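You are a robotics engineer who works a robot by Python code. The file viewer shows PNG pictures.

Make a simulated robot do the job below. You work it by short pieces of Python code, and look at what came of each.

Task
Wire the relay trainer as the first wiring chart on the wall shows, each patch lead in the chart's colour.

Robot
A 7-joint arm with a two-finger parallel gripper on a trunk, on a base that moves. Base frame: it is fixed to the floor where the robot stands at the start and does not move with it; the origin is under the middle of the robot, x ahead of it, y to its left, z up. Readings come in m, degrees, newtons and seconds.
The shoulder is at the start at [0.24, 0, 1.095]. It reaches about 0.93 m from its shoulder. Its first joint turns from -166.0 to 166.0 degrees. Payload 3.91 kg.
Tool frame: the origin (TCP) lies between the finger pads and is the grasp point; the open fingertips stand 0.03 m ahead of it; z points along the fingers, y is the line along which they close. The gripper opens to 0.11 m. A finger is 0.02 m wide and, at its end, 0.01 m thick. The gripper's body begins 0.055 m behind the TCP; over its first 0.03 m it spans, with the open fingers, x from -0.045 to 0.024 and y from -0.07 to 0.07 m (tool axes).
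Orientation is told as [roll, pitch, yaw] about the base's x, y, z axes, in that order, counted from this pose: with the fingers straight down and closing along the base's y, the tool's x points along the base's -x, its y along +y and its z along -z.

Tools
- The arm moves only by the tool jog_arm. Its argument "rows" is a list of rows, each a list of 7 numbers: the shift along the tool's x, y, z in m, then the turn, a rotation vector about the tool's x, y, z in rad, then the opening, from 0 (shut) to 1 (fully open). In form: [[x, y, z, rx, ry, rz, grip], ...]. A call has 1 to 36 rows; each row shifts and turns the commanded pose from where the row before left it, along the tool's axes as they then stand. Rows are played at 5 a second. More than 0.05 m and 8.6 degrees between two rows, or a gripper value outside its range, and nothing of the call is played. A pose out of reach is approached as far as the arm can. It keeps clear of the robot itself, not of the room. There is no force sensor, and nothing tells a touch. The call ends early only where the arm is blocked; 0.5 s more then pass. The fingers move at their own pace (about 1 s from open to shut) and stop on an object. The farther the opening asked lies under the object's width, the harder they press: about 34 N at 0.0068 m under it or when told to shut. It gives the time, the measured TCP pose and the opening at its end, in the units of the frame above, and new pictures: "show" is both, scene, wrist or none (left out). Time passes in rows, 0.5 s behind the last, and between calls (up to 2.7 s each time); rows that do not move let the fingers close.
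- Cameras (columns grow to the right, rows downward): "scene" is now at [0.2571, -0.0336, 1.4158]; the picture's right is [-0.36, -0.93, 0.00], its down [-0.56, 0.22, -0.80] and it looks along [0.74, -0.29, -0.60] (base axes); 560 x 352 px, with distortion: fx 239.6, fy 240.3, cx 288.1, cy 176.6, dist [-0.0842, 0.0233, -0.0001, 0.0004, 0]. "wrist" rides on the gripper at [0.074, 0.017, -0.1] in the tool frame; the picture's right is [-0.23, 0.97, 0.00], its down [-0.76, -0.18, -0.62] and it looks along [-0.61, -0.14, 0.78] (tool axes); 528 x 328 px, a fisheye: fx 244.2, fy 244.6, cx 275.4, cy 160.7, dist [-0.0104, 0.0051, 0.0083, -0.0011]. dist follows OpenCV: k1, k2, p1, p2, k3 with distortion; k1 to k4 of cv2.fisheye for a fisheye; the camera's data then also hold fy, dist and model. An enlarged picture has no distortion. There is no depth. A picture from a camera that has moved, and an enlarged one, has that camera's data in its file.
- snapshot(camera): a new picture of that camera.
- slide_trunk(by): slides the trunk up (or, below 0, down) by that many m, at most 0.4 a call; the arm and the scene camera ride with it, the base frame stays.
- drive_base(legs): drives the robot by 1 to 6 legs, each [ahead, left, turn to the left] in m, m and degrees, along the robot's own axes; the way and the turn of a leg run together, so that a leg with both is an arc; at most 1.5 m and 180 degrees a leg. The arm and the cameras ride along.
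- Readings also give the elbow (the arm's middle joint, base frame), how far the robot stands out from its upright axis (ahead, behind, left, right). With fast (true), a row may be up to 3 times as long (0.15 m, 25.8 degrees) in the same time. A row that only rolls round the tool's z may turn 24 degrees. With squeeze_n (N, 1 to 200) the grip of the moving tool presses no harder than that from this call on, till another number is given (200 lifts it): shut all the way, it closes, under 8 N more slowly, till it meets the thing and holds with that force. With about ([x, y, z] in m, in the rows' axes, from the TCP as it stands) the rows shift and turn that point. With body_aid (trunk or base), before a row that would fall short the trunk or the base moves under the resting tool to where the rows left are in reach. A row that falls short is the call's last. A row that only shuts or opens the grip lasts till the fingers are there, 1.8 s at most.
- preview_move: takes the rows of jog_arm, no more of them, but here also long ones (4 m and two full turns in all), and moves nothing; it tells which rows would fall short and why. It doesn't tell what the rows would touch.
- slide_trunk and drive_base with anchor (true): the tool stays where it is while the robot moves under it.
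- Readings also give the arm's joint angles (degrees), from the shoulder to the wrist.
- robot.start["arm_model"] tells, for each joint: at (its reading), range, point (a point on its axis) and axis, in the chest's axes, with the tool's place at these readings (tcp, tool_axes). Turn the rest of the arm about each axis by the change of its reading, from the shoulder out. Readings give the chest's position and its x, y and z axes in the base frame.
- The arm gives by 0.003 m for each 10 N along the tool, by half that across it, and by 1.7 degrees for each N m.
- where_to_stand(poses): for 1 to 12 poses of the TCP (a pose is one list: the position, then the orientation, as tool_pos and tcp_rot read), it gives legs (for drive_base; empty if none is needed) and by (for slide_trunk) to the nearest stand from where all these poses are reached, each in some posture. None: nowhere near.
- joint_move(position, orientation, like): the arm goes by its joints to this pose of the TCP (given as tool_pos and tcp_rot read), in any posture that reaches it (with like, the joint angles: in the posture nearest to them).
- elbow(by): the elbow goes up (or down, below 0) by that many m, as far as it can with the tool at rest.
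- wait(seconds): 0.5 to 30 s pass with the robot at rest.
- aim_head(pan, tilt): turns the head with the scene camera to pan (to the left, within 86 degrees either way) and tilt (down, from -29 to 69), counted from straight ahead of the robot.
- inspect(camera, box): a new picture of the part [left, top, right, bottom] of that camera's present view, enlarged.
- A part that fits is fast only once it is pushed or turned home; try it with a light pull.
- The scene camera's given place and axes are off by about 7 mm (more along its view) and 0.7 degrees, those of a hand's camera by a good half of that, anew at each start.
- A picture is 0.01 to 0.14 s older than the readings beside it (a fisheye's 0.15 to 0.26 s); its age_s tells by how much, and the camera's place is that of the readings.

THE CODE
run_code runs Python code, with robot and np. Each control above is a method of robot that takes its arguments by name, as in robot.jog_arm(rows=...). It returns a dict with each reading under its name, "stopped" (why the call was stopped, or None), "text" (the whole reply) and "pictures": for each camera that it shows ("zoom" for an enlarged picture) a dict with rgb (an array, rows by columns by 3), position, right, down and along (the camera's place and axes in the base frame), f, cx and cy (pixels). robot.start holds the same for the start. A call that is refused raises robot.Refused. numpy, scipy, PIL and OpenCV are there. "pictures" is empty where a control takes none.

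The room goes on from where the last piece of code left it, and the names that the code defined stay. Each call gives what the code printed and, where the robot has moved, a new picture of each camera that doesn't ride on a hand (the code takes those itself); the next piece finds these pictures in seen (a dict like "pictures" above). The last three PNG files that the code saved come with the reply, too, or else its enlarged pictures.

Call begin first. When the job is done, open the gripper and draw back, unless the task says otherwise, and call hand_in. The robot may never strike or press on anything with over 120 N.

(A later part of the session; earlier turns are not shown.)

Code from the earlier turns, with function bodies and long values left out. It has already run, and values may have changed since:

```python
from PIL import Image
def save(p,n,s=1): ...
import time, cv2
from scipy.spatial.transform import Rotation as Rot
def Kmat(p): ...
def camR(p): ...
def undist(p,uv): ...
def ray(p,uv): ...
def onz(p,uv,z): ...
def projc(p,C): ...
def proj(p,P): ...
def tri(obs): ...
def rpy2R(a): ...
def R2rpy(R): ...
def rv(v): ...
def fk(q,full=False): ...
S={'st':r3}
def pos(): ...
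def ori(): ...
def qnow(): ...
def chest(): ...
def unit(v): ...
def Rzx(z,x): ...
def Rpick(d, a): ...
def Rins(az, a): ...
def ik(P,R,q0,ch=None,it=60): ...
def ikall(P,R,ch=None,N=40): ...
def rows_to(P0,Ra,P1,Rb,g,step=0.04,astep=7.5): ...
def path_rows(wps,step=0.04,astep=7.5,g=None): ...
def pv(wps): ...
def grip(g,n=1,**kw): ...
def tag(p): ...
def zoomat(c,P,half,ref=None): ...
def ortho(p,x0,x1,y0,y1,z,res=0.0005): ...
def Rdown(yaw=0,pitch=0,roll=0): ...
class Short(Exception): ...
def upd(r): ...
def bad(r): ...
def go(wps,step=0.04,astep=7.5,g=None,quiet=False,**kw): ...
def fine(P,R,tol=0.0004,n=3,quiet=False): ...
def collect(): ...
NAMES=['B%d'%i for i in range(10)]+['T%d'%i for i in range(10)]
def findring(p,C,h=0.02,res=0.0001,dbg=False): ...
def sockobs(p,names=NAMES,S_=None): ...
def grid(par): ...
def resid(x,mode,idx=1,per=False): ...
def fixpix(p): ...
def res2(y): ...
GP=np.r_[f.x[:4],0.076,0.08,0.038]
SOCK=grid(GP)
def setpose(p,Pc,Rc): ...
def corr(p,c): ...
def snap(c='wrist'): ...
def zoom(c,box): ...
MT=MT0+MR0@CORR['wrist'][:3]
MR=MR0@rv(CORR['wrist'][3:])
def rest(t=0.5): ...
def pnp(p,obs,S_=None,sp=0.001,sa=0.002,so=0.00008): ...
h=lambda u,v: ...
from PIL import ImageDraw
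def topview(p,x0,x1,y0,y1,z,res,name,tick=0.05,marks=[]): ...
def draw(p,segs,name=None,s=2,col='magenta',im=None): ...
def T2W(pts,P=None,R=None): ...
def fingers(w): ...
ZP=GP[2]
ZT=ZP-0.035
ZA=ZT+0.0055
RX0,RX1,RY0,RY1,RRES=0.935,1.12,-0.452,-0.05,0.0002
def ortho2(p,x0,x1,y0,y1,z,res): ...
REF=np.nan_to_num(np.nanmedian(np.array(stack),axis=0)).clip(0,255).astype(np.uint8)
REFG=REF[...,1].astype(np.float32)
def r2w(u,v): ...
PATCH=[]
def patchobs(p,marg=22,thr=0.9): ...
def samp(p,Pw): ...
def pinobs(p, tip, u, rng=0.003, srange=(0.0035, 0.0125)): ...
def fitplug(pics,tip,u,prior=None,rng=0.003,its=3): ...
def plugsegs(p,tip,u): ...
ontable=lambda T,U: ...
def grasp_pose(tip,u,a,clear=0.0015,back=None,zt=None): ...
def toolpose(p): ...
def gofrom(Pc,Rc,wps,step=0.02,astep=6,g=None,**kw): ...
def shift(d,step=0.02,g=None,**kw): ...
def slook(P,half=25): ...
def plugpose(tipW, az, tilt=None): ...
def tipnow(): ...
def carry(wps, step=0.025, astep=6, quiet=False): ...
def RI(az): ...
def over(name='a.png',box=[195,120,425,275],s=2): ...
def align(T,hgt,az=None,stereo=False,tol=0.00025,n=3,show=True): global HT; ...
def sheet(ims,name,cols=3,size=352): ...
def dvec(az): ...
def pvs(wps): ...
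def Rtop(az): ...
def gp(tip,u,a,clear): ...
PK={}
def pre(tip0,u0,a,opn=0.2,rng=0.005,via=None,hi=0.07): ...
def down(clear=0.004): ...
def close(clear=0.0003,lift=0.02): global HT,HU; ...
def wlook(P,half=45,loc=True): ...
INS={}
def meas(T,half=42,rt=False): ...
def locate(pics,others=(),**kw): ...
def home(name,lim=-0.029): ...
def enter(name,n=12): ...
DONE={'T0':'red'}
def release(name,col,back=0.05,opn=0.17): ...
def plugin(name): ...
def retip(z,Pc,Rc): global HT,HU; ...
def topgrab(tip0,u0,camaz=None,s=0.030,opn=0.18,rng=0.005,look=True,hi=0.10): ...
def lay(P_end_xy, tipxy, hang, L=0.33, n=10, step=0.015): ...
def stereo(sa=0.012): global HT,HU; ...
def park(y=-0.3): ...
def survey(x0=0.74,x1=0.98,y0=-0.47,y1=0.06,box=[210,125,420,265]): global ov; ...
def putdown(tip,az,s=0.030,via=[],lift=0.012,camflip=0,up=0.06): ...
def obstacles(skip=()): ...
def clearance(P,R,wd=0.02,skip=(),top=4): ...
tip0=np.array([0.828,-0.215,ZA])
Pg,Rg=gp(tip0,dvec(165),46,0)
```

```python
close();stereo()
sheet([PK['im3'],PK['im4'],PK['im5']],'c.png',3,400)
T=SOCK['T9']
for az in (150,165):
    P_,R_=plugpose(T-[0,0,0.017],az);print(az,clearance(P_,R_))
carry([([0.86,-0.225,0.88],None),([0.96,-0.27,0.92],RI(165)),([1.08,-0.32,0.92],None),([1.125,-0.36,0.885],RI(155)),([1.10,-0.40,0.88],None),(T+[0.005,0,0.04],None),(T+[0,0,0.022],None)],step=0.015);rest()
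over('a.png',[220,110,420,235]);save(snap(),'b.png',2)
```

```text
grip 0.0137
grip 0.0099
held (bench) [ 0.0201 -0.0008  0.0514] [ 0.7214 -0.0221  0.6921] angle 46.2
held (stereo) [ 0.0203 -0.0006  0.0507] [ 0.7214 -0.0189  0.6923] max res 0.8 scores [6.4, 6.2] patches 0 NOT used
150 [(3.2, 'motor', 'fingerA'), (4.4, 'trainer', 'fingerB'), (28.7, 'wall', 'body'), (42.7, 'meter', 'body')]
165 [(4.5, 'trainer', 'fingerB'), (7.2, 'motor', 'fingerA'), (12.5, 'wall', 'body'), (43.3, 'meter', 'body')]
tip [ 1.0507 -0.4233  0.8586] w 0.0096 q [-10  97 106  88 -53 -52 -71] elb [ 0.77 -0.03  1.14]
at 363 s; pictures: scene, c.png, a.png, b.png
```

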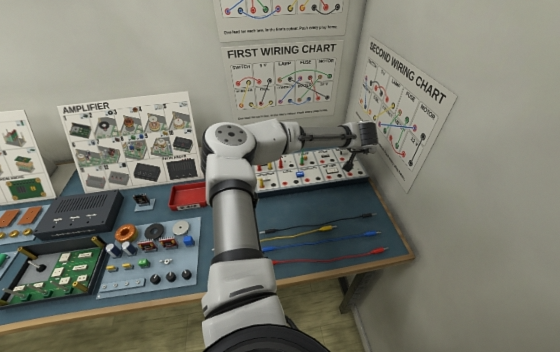

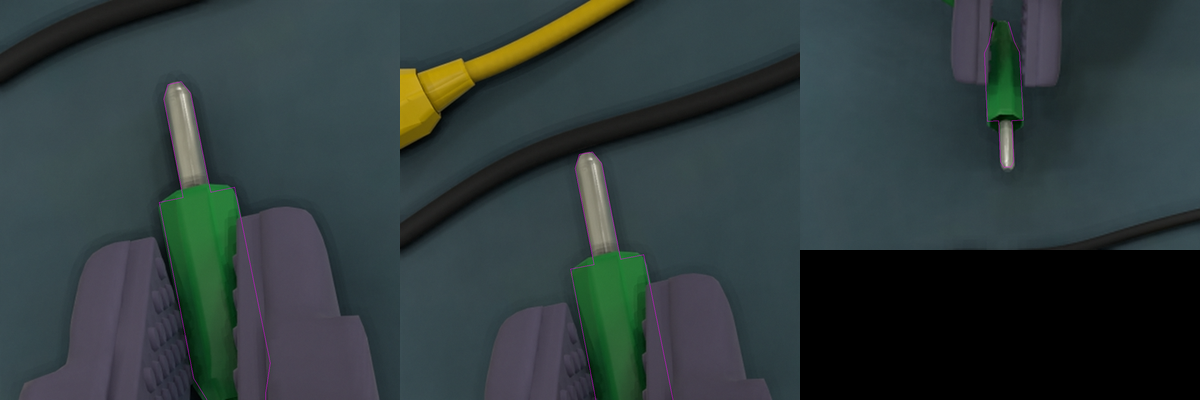

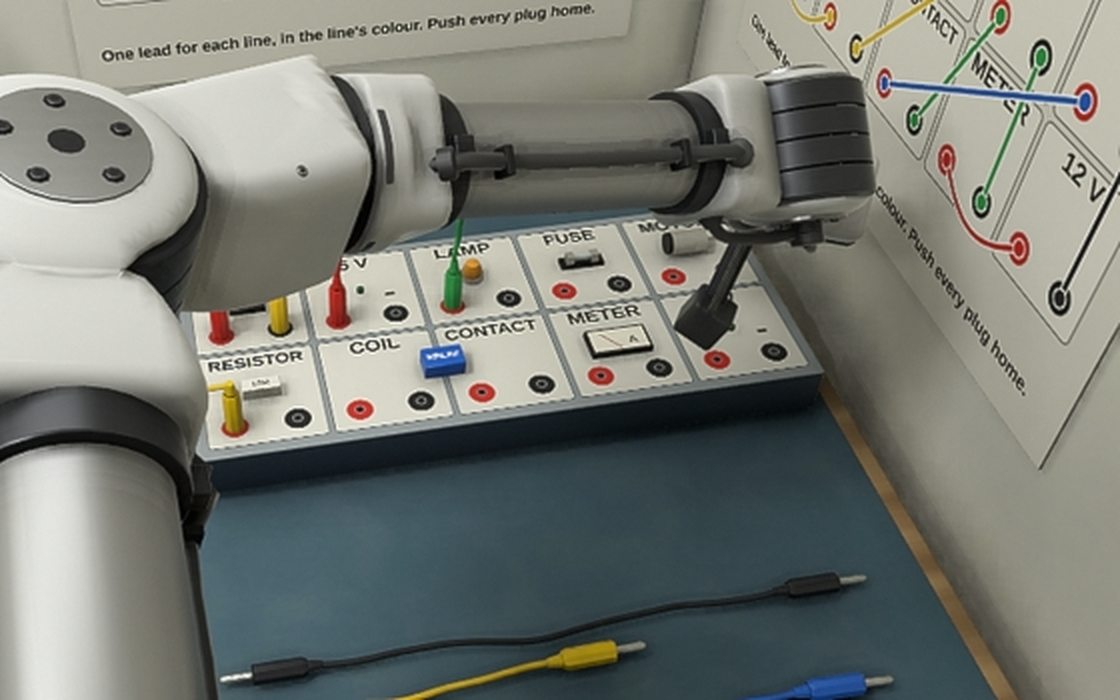

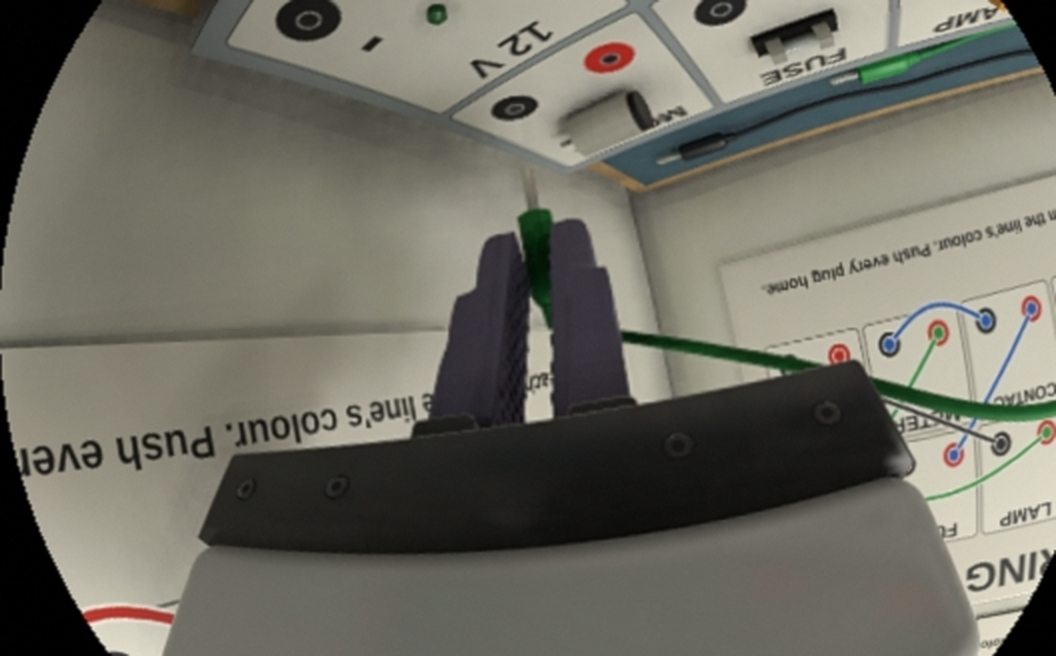

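```python
HT=np.array([0.0202,-0.0007,0.051])
if plugin('T9'):
    release('T9','green');sheet(INS['ims'][-1:]+INS['ims2'][-1:]+[INS['after']],'a.png',3,400)
    shift([-0.04,0.03,0.05],0.02);go([([0.85,-0.05,1.12],Rins(180,20))],quiet=True);rest()
    ov=over('b.png',[220,110,400,222]);save(snap(),'c.png',2);print(S['st']['text'])
```

```text
retip side -0.55 along (unused) 0.14 score 4.1 used
  start [ 1.3 -0.8 22.2] [-0.5  0. ] 2
  retip side 0.2 along (unused) 0.14 score 4.0 used
  enter [1.96 0.45 2.72] cmd 2.7 tilt [-0.  -0.1] patches 6
  enter [-0.16 -0.24  1.71] cmd 1.5 tilt [-0.  -0.1] patches 6
  enter [-0.08 -0.31 -1.17] cmd -1.0 tilt [-0.  -0.1] patches 6
  enter [-0.06  0.23 -3.07] cmd -3.5 tilt [-0.  -0.2] patches 7
  push [ -0.19  -0.   -10.36] cmd -12.0 tilt [ 0.4 -0.3] patches 5
  push [ -0.26   0.82 -16.48] cmd -22.5 tilt [ 0.7 -0.4] patches 2
  push [  0.65   1.06 -17.44] cmd -24.5 tilt [ 0.7 -0.5] patches 2
  push [  0.8    1.02 -17.42] cmd -26.0 tilt [ 1.  -0.5] patches 2
entered True home True
grip 0.0187
t: 383.2
tool_pos: [0.8494, -0.049, 1.1239]
tcp_rot: [-0.1, -20.0, 0.2]
grip_width: 0.0187
joint angles: [-67.0, 109.4, 64.7, 119.0, -102.7, -90.5, -57.8]
elbow: [0.573, 0.2357, 1.23]
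trunk travel left (down, up): [-0.611, 0.071]
robot x, y, heading: [0.1769, -0.0578, -0.1]
stands out: [0.697, 0.34, 0.365, 0.34]
chest position: [0.3128, -0.0582, 1.0962]
chest axes: [[1.0, 0.0011, 0.0], [-0.0011, 1.0, 0.0], [0.0, 0.0, 1.0]]
head pan, tilt: [-10.1, 45.0]
at 383 s; pictures: scene, a.png, b.png, c.png
```

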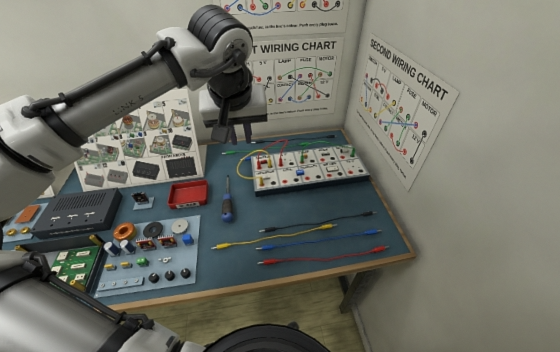

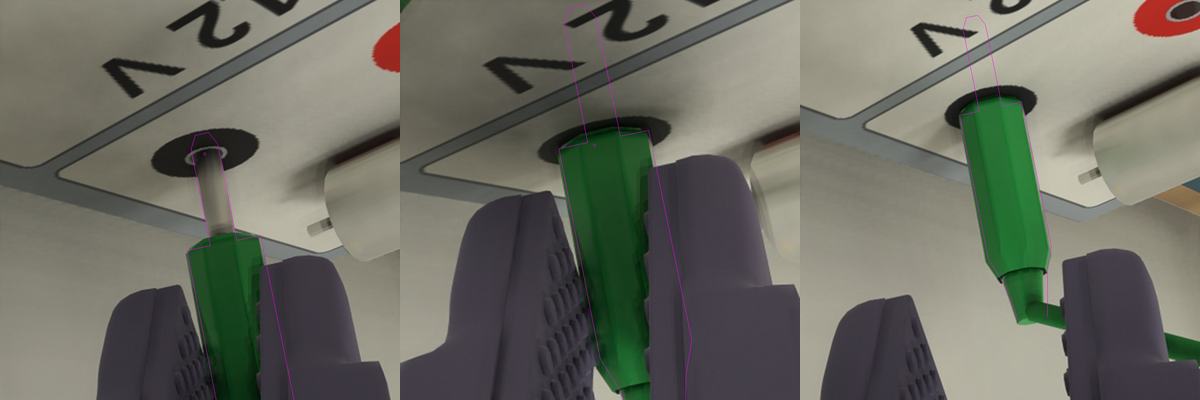

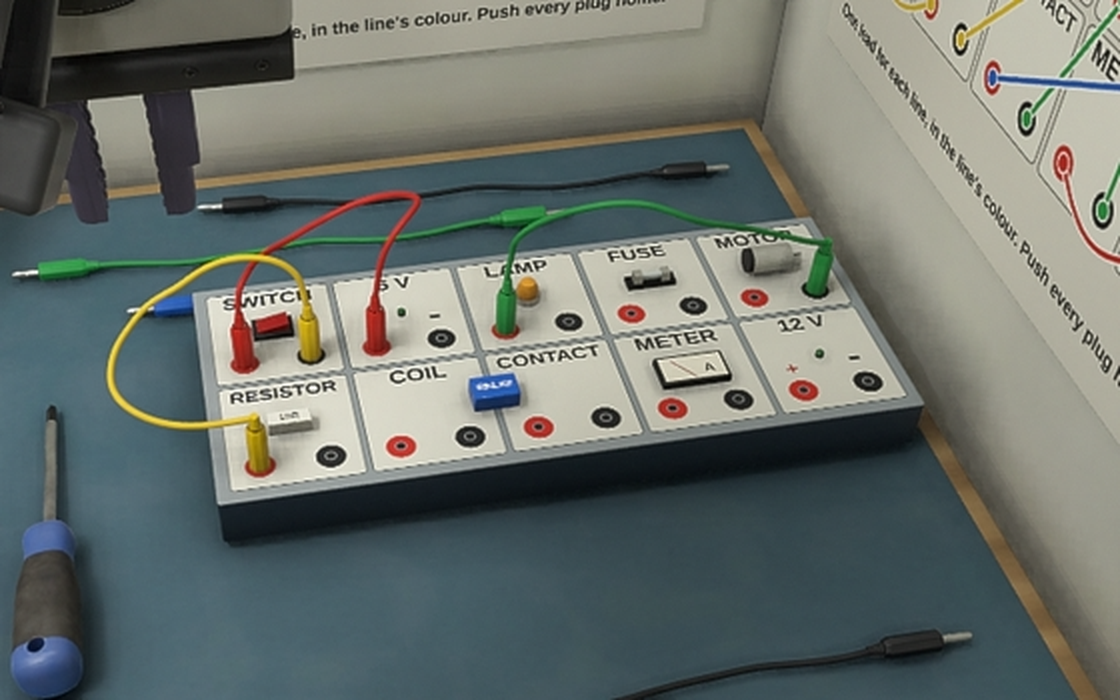

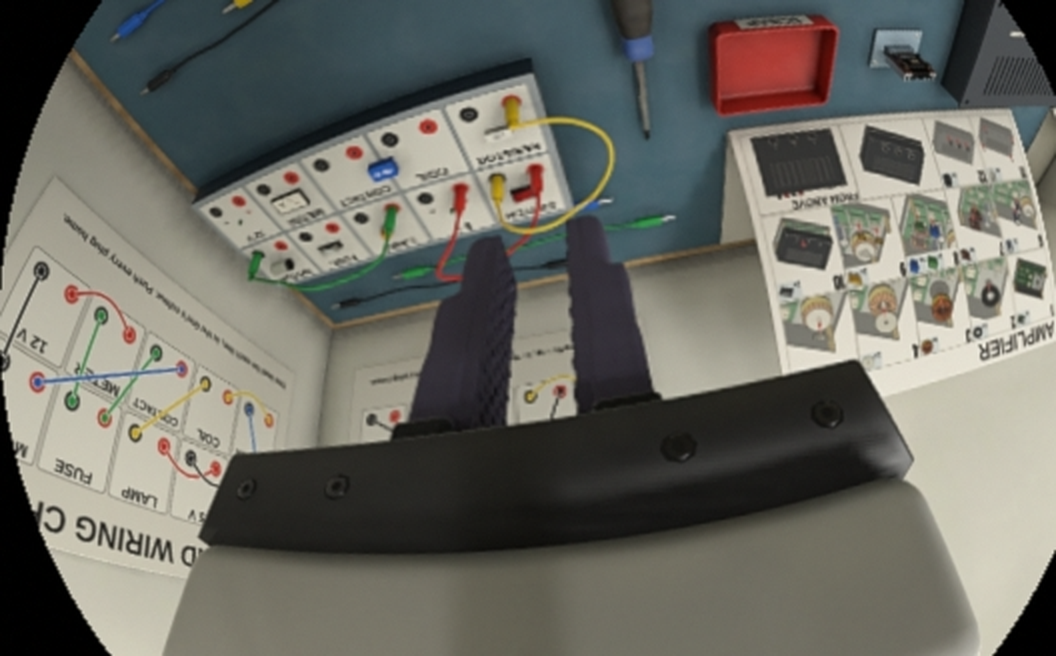

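```python
mask=np.zeros(REFG.shape,np.uint8);mask[int(74/.6):int(515/.6),int(35/.6):int(1175/.6)]=255
for (u0,u1,v0,v1) in ((105,185,118,175),(580,632,100,168),(785,890,98,158),(1005,1140,90,160),(100,190,365,408),(452,548,340,412),(773,905,340,415),(362,386,127,155),(1053,1080,365,390),(380,450,30,85),(875,960,30,105),(25,80,30,150)):
    mask[max(0,int((v0-16)/.6)):int((v1+16)/.6),max(0,int((u0-16)/.6)):int((u1+16)/.6)]=0
for n in NAMES:
    cv2.circle(mask,(int((RY1-SOCK[n][1])/RRES),int((RX1-SOCK[n][0])/RRES)),62,0,-1)
cs=cv2.goodFeaturesToTrack(cv2.GaussianBlur(REFG,(0,0),2),200,0.03,34,mask=mask,blockSize=25)[:,0,:]
PATCH=[(np.array([RX1-v*RRES,RY1-u*RRES,ZP]),24) for u,v in cs]+[p for p in PATCH if p[1] in (48,26)]
for n in NAMES:
    for t in (2.36,3.93,0.785,5.5): PATCH.append((SOCK[n]+0.008*np.array([np.cos(t),np.sin(t),0]),-1))
PATCH=[p for p in PATCH if p[1]>0]
im=Image.fromarray(REF);d=ImageDraw.Draw(im)
for C_,hp in PATCH:
    u,v=(RY1-C_[1])/RRES,(RX1-C_[0])/RRES;d.rectangle([u-hp,v-hp,u+hp,v+hp],outline='magenta')
im.resize((1005,462)).save('c.png');print(len(PATCH))
def wlook(P,half=45,loc=True):
    rest();w=snap();z=zoomat('wrist',P,half,w);ex=[];n=0
    Pt,Rt=w['P']+w['R']@MT+[0,0,0.0008],w['R']@MR
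    Pm=(Pt+w['position'])/2;Rm=Rot.from_matrix([Rt,camR(w)]).mean().as_matrix()
    setpose(w,Pm,Rm);setpose(z,Pm,Rm)
    if loc:
        C_=np.array([c for c,_ in PATCH]);uv=proj(w,C_);ok=((C_-Pm)@w['along']>0.02)&(uv[:,0]>35)&(uv[:,0]<495)&(uv[:,1]>3)&(uv[:,1]<np.where((uv[:,0]>105)&(uv[:,0]<465),215,290))
        D=np.linalg.norm(C_-Pm,axis=1);wt=np.where(ok,(Pm[2]-ZP)/D**3,0)
        for k in range(2):
            if (wt>0).sum()<3: break
            near=(np.abs(uv[:,None,:]-uv[None,:,:]).max(2)<55);sc=(near*wt[None,:]).sum(1)*(wt>0);i=sc.argmax()
            m=near[i]&(wt>0);c=(uv[m].min(0)+uv[m].max(0))/2;wt[m]=0
            e=zoom('wrist',[max(0,c[0]-68),max(0,c[1]-68),min(528,c[0]+68),min(328,c[1]+68)]);setpose(e,Pm,Rm);ex.append(e)
        if ex: n=locate(ex+[z],[w])
    w['n']=n;z['n']=n
    return w,z
go([([0.84,-0.22,1.0],Rtop(200))],quiet=True)
pre([0.815,-0.423],dvec(270),34,opn=0.19,via=[([0.82,-0.31,0.96],Rpick(dvec(255),55))]);down()
sheet([PK['im'],PK['im2']],'a.png',2,600);save(PK['w'],'b.png',2);print(PK['w']['n'])
```

```text
111
at [ 0.8165 -0.3712  0.8576] err mm [ 1.5 -0.2  2. ] deg [-0.2  0.3 -0.1] w 0.0207 q [ -40   76  101  115  -94  -33 -155] elb [0.7  0.14 1.  ]
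plug [ 0.8148 -0.4224  0.8081] az -90.0 score 7.2
plug moved mm [-0.1 -0.3  0. ] az -90.0 score 6.4 corner mm cam 4.2 tcp 1.8 in tool [ 0.0091 -0.0008  0.0559] [ 0.5619 -0.003   0.8272]
85
at 391 s; pictures: scene, c.png, a.png, b.png
```

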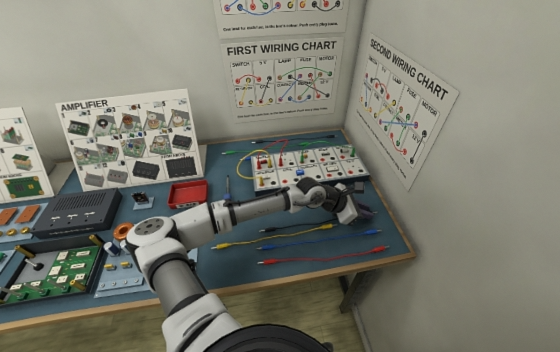

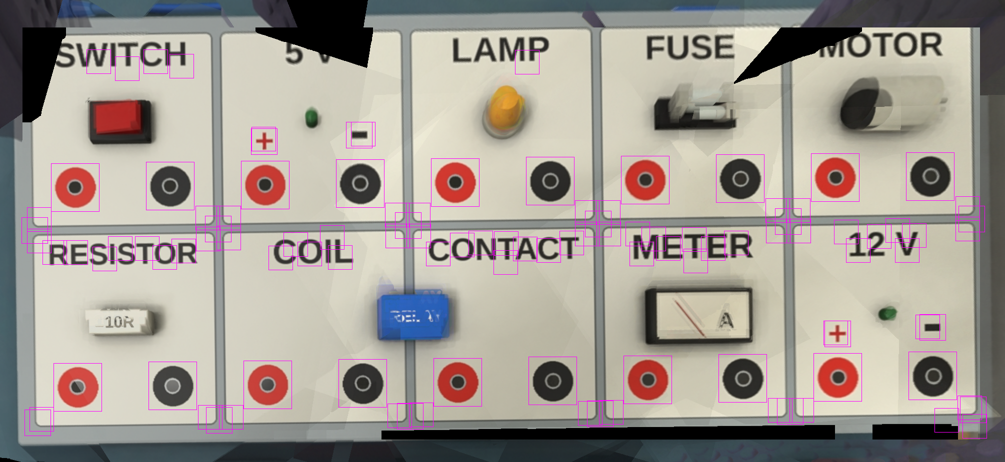

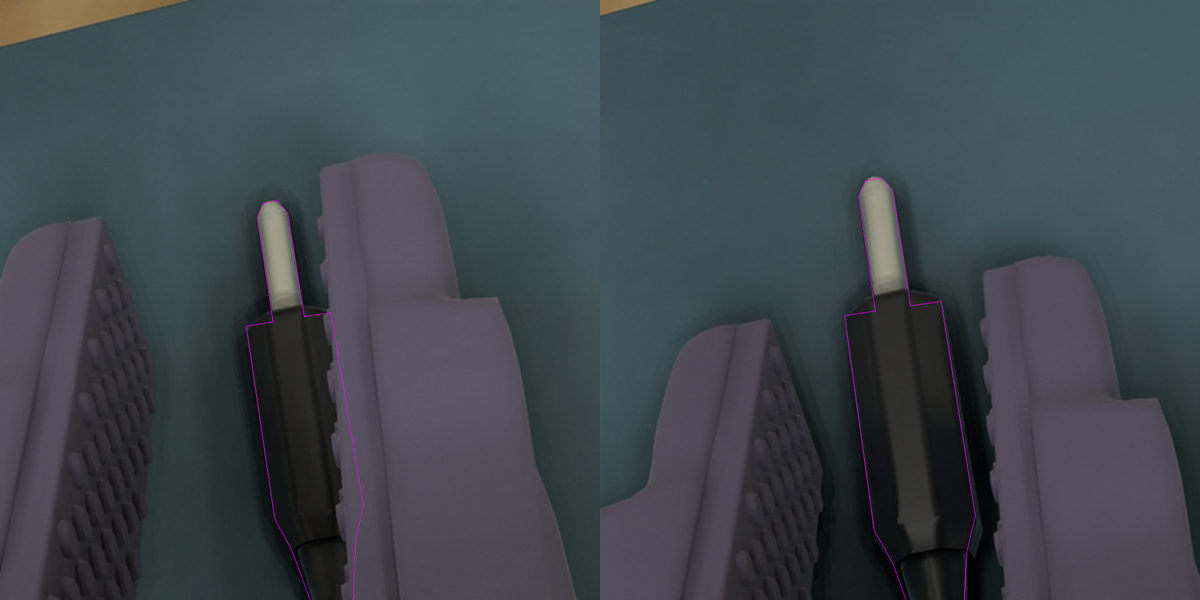

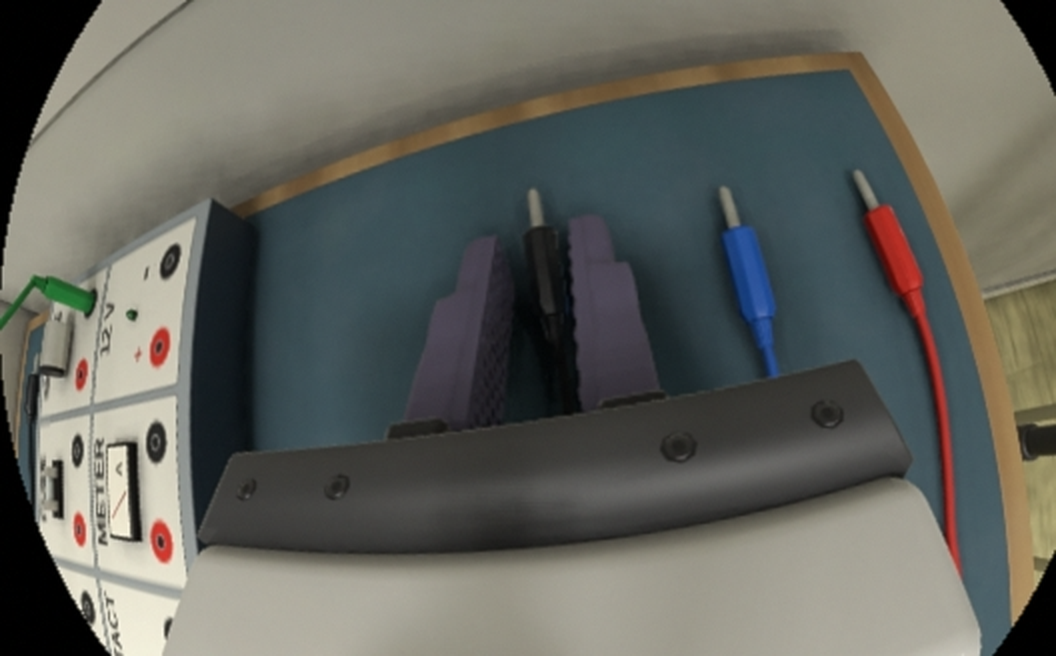

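```python
close();stereo()
sheet([PK['im3'],PK['im4'],PK['im5']],'c.png',3,400)
T=SOCK['T3'];print(clearance(*plugpose(T-[0,0,0.017],185)))
carry([([0.825,-0.34,0.86],None),([0.87,-0.27,0.868],RI(188)),([0.99,-0.195,0.87],RI(185)),(T+[0,0,0.025],None)],step=0.015);rest()
over('a.png',[210,130,410,255]);save(snap(),'b.png',2)
```

```text
grip 0.0135
grip 0.0097
held (bench) [ 0.0122 -0.0001  0.0539] [ 0.5625 -0.0023  0.8268] angle 34.2
held (stereo) [0.0124 0.     0.0536] [ 0.5624 -0.0026  0.8268] max res 0.7 scores [6.2, 4.8] patches 110 used
[(3.5, 'trainer', 'fingerB'), (7.4, 'T4', 'fB2'), (9.9, 'T2', 'fA2'), (19.2, 'relay', 'fB2')]
tip [ 1.0463 -0.1929  0.8594] w 0.0097 q [-32 102 103  99 -65 -67 -82] elb [0.73 0.1  1.16]
at 406 s; pictures: scene, c.png, a.png, b.png
```

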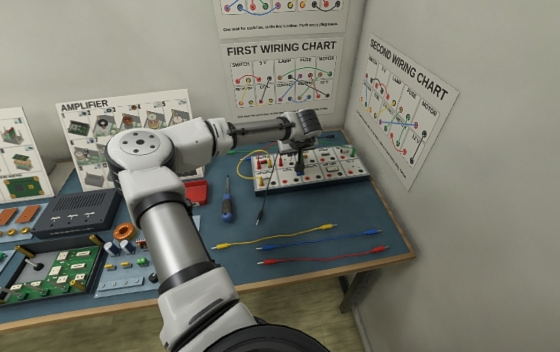

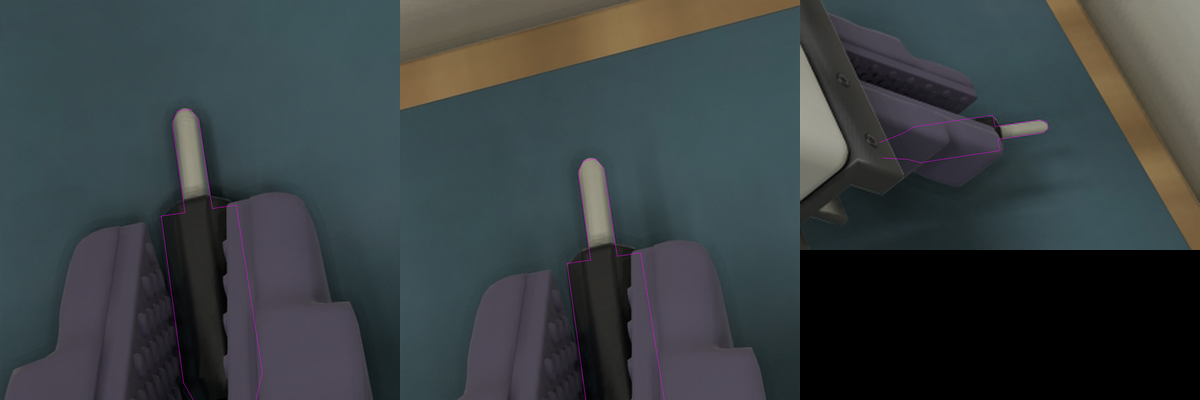

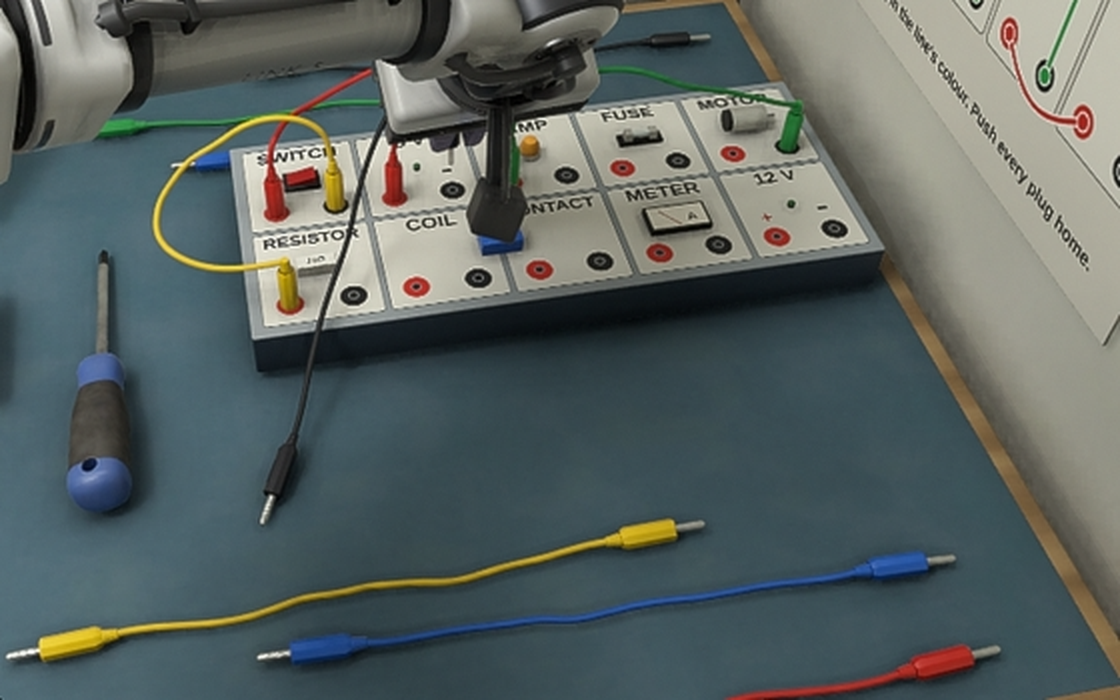

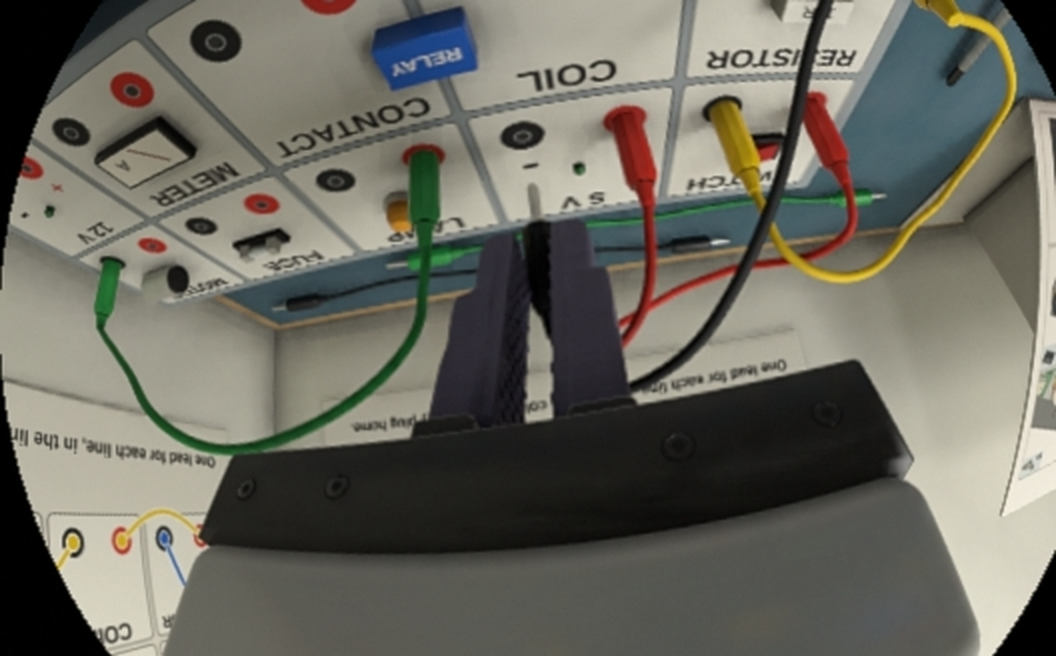

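```python
if plugin('T3'):
    release('T3','black');sheet(INS['ims'][-1:]+INS['ims2'][-1:]+[INS['after']],'a.png',3,400);park(-0.33);survey()
```

```text
retip side 0.15 along (unused) 0.04 score 6.2 used
  start [ 0.7  1.  21.4] [-0.3 -0.5] 46
  retip side 0.0 along (unused) 1.03 score 5.7 used
  enter [-0.71 -0.35  4.51] cmd 4.5 tilt [-0.1  0. ] patches 41
  enter [0.46 0.54 3.55] cmd 3.0 tilt [-0.1  0.1] patches 41
  enter [ 0.28 -0.44  1.5 ] cmd 0.5 tilt [-0.1  0.1] patches 41
  enter [-0.12 -0.46 -1.05] cmd -2.0 tilt [-0.1  0.1] patches 39
  enter [ 0.18  0.12 -3.93] cmd -4.5 tilt [-0. -0.] patches 38
  push [ 0.16  0.12 -9.8 ] cmd -12.0 tilt [0.1 0. ] patches 34
  push [  0.23   0.09 -16.47] cmd -22.5 tilt [ 0.4 -0.1] patches 24
  push [  0.25   0.09 -17.49] cmd -24.5 tilt [ 0.5 -0.1] patches 23
  push [  0.28   0.06 -17.53] cmd -26.0 tilt [ 0.6 -0.1] patches 22
entered True home True
grip 0.0184
at 424 s; pictures: scene, a.png, b.png, c.png
```

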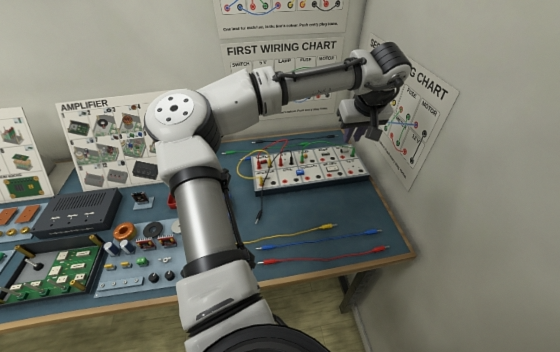

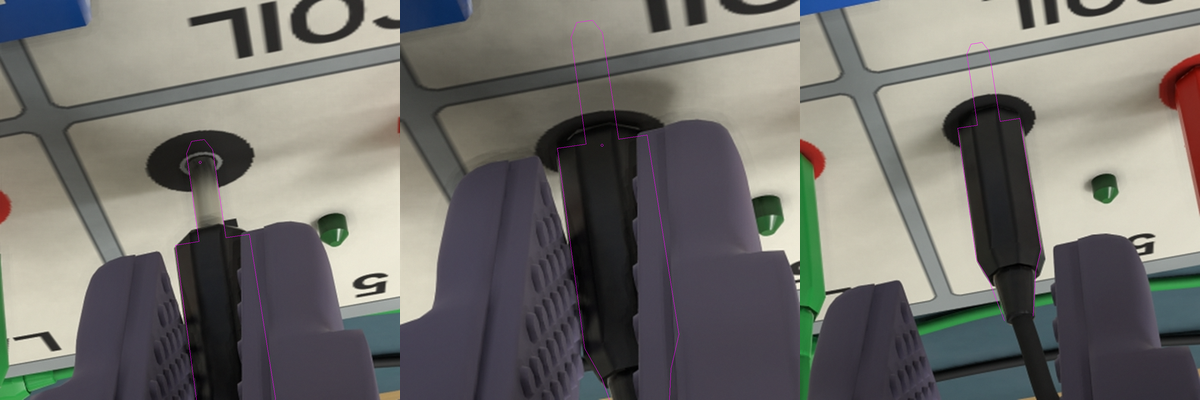

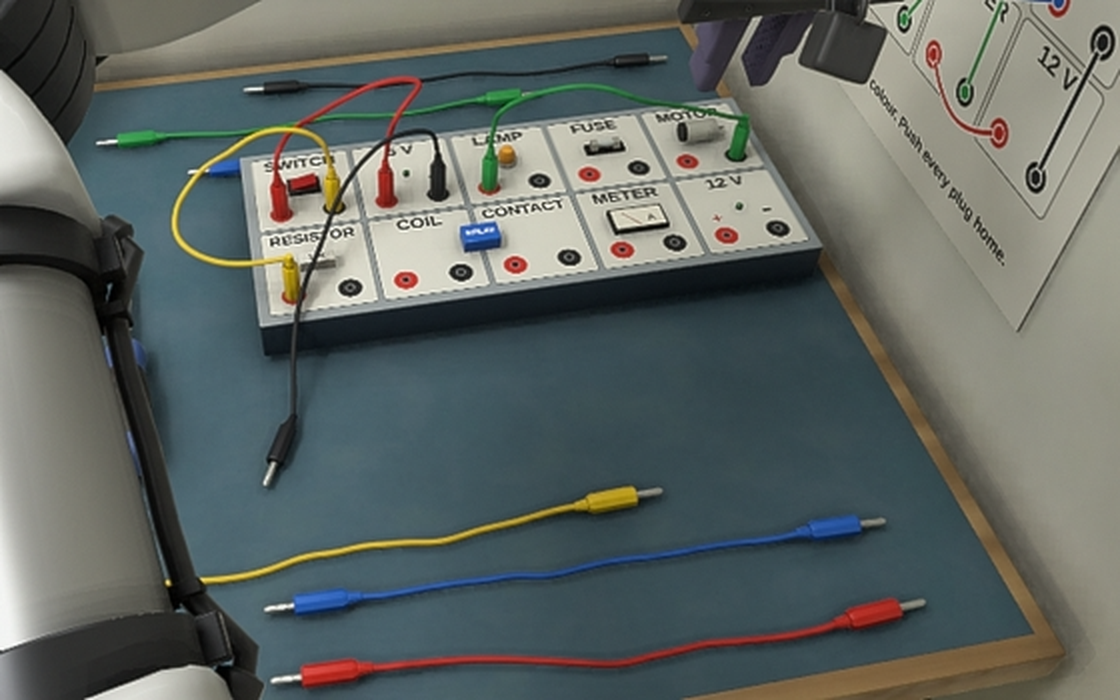

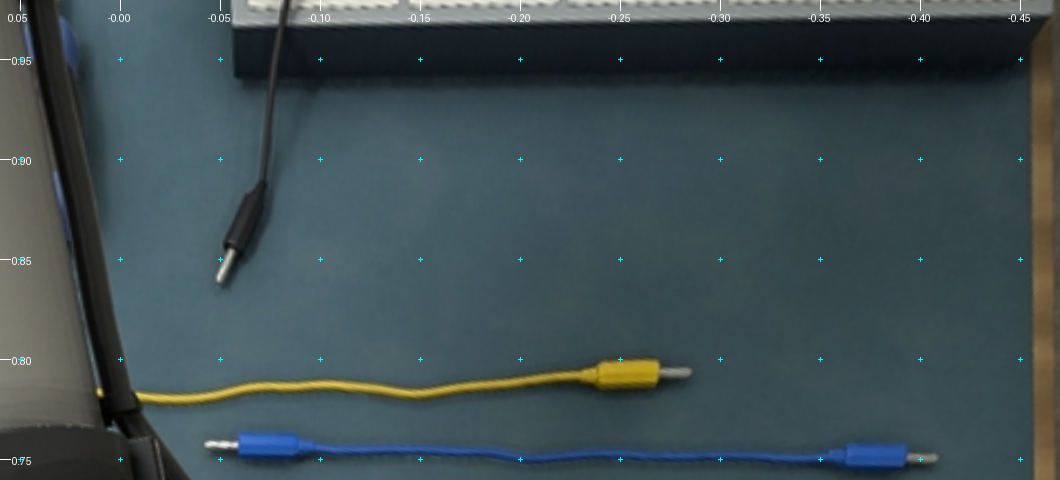

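```python
tipN=np.array([0.818,-0.165,ZA]);azN=160
Pg,Rg=gp(tipN,dvec(azN),46,0);print(clearance(Pg,Rg))
if topgrab([0.838,-0.049],dvec(156),hi=0.14):
    putdown(tipN,azN)
    print(pvs([(Pg+[0,0,0.09],Rg),(Pg,Rg)]))
    pre(tipN,dvec(azN),46,opn=0.19,via=[(Pg+[0,0,0.09],Rg)]);down()
    sheet([PK['im'],PK['im2']],'a.png',2,600);save(PK['w'],'b.png',2)
```

```text
[(4.8, 'trainer', 'box'), (21.3, 'relay', 'box'), (34.3, 'T3', 'wrist'), (38.2, 'T2', 'wrist')]
at [ 0.8642 -0.063   0.8644] err mm [-1.2 -1.8 -4.2] deg [0.1 0.1 0.1] w 0.0196 q [-56  88  93 114 -87 -88 -34] elb [0.64 0.22 1.09]
plug [ 0.8394 -0.0497  0.8081] 156.0 score 6.9
grip 0.0137
grip 0.0099
at [ 0.8444 -0.1749  0.8365] err mm [-1.8  0.4  2.1] deg [-0.1 -0.2 -0.1] w 0.0099 q [-42  87  95 115 -85 -87 -52] elb [0.7  0.16 1.06]
grip 0.0188
ok
at [ 0.869  -0.182   0.8576] err mm [ 4.5 -0.1 -1.5] deg [ 0.  -0.1  0. ] w 0.0206 q [ -17   97  115   73 -127 -106  -31] elb [0.77 0.02 1.13]
plug [ 0.8157 -0.1635  0.8081] az 160.0 score 7.0
plug moved mm [ 2.  -1.1  0. ] az 160.0 score 6.9 corner mm cam 3.5 tcp 3.0 in tool [ 0.0166 -0.0007  0.0528] [0.7205 0.0021 0.6935]
at 444 s; pictures: scene, a.png, b.png
```

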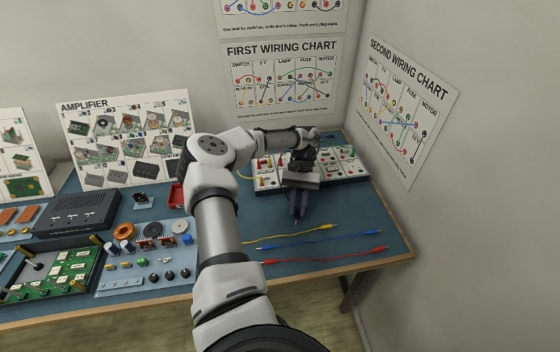

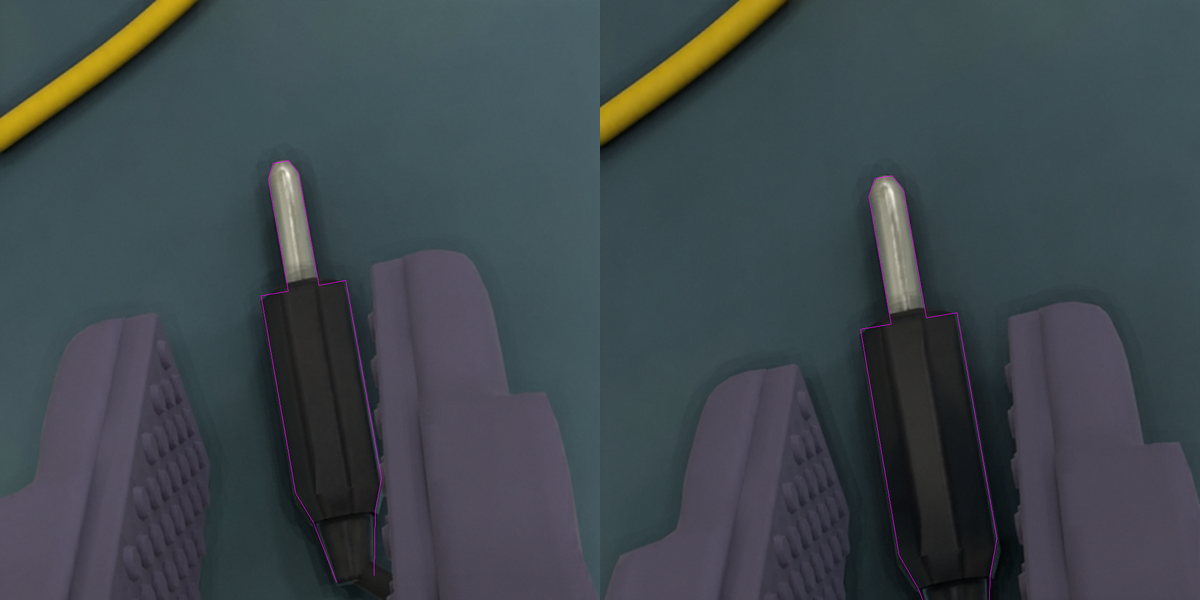

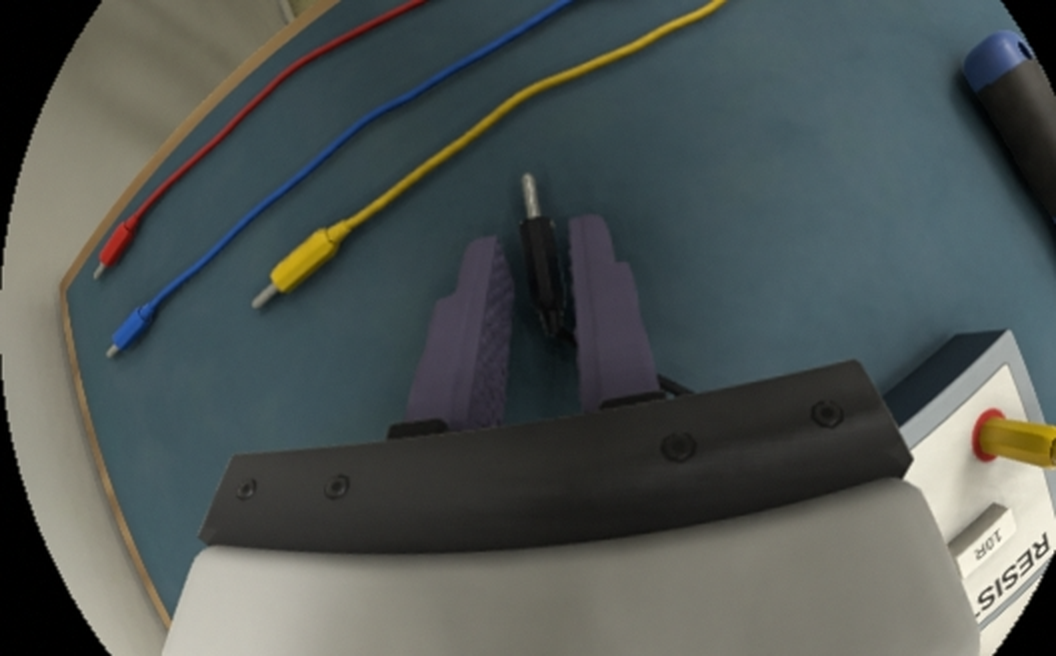

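```python
close(lift=0.035);stereo()
sheet([PK['im3'],PK['im4'],PK['im5']],'c.png',3,400)
T=SOCK['B2'];print(clearance(*plugpose(T-[0,0,0.017],180)))
carry([([0.85,-0.165,0.87],None),([0.90,-0.16,0.875],RI(182)),(T+[0,0,0.022],None)],step=0.015);rest()
over('a.png',[210,130,410,255]);save(snap(),'b.png',2)
```

```text
grip 0.0138
grip 0.0097
held (bench) [0.0198 0.0006 0.0517] [0.7198 0.0209 0.6938] angle 46.1
held (stereo) [0.0195 0.0004 0.0524] [0.7202 0.0171 0.6935] max res 0.7 scores [6.2, 5.7] patches 16 used
[(4.9, 'trainer', 'fingerA'), (26.9, 'relay', 'fingerB'), (30.6, 'res', 'fingerA'), (44.1, 'B0', 'fA2')]
tip [ 0.966  -0.1576  0.8596] w 0.0097 q [-44 104 105 125 -44 -68 -99] elb [0.69 0.17 1.17]
at 455 s; pictures: scene, c.png, a.png, b.png
```

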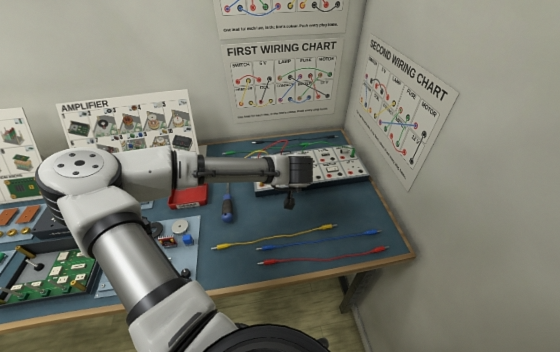

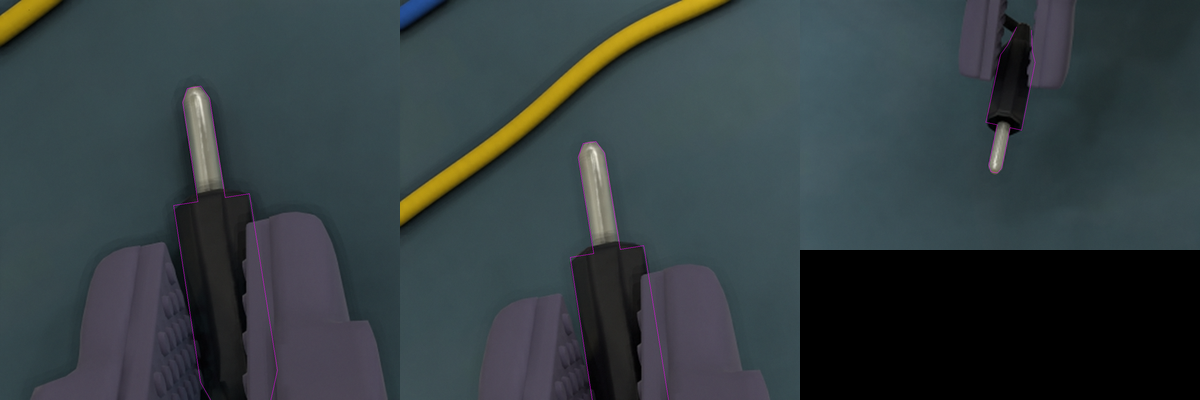

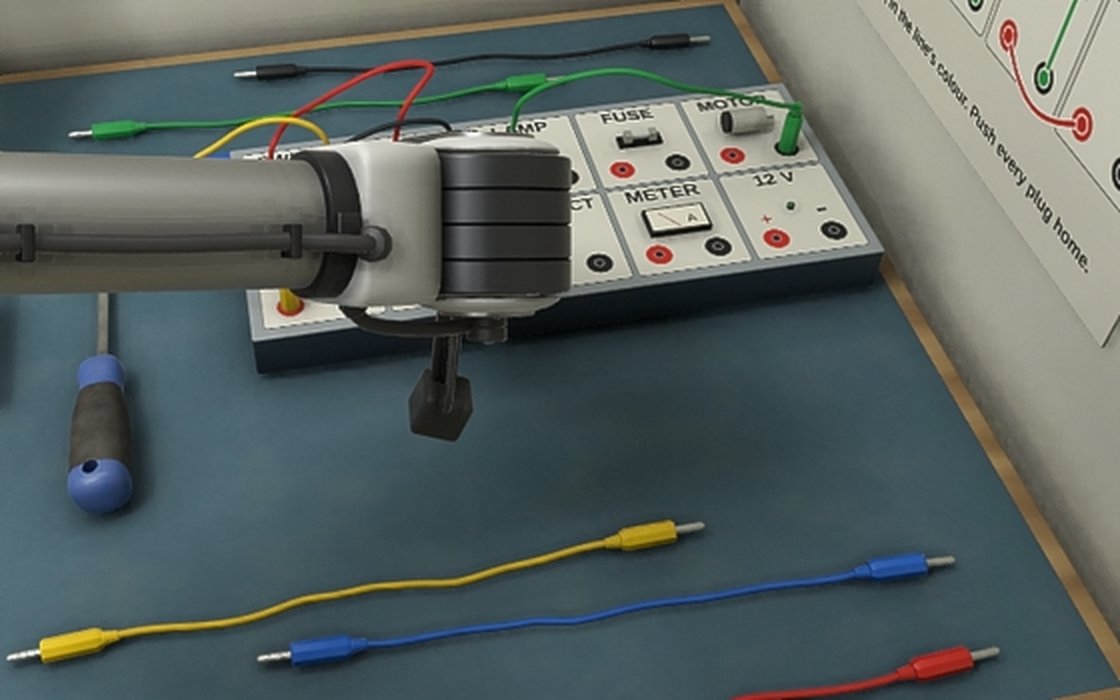

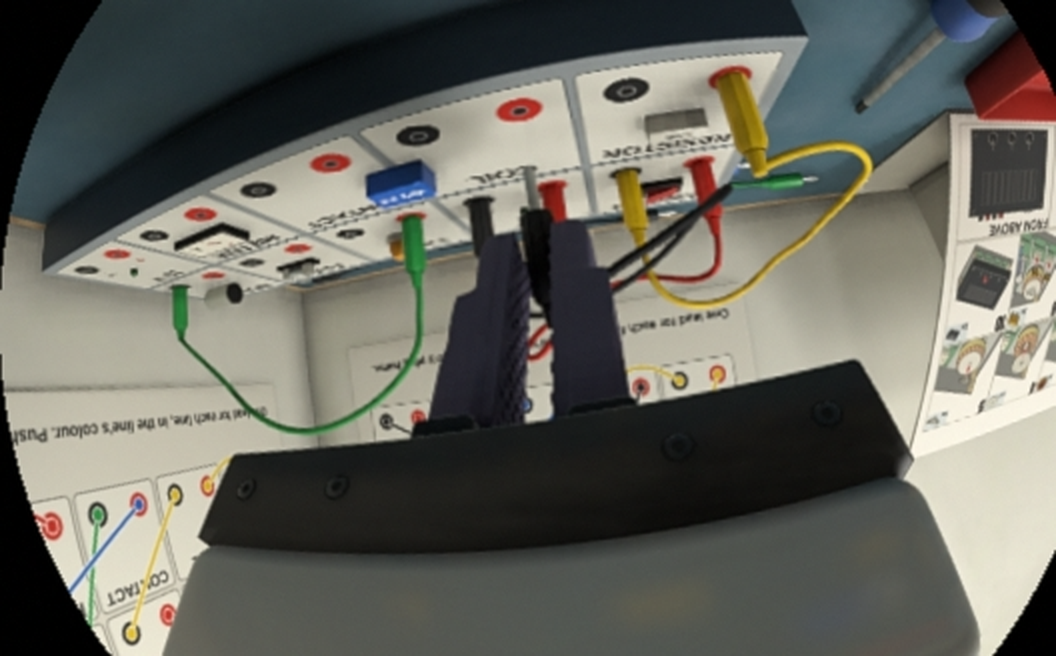

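```python
if plugin('B2'):
    release('B2','black');sheet(INS['ims'][-1:]+INS['ims2'][-1:]+[INS['after']],'a.png',3,400);park(-0.33)
    ov=over('b.png',[220,125,360,212]);save(snap(),'c.png',2)
```

```text
retip side 0.1 along (unused) 0.34 score 5.0 used
  start [ 0.8 -0.1 21.9] [-0.1 -0.2] 77
  retip side -0.0 along (unused) 0.09 score 6.3 used
  enter [-0.37  0.03  5.98] cmd 6.0 tilt [-0.1 -0.2] patches 64
  enter [-0.61 -0.91  3.06] cmd 3.0 tilt [-0.1 -0.2] patches 67
  enter [-0.51  0.05  1.03] cmd 0.5 tilt [-0.1 -0.2] patches 64
  enter [ 0.62 -0.14 -2.37] cmd -2.0 tilt [-0.1 -0.2] patches 59
  enter [ 0.2   0.17 -4.7 ] cmd -4.5 tilt [-0.  -0.1] patches 52
  push [  0.28   0.08 -11.01] cmd -12.0 tilt [ 0.  -0.2] patches 43
  push [  0.5   -0.02 -17.35] cmd -22.5 tilt [ 0.8 -0.1] patches 34
  push [  0.66  -0.11 -17.36] cmd -24.5 tilt [1. 0.] patches 34
entered True home True
grip 0.0189
at 472 s; pictures: scene, a.png, b.png, c.png
```

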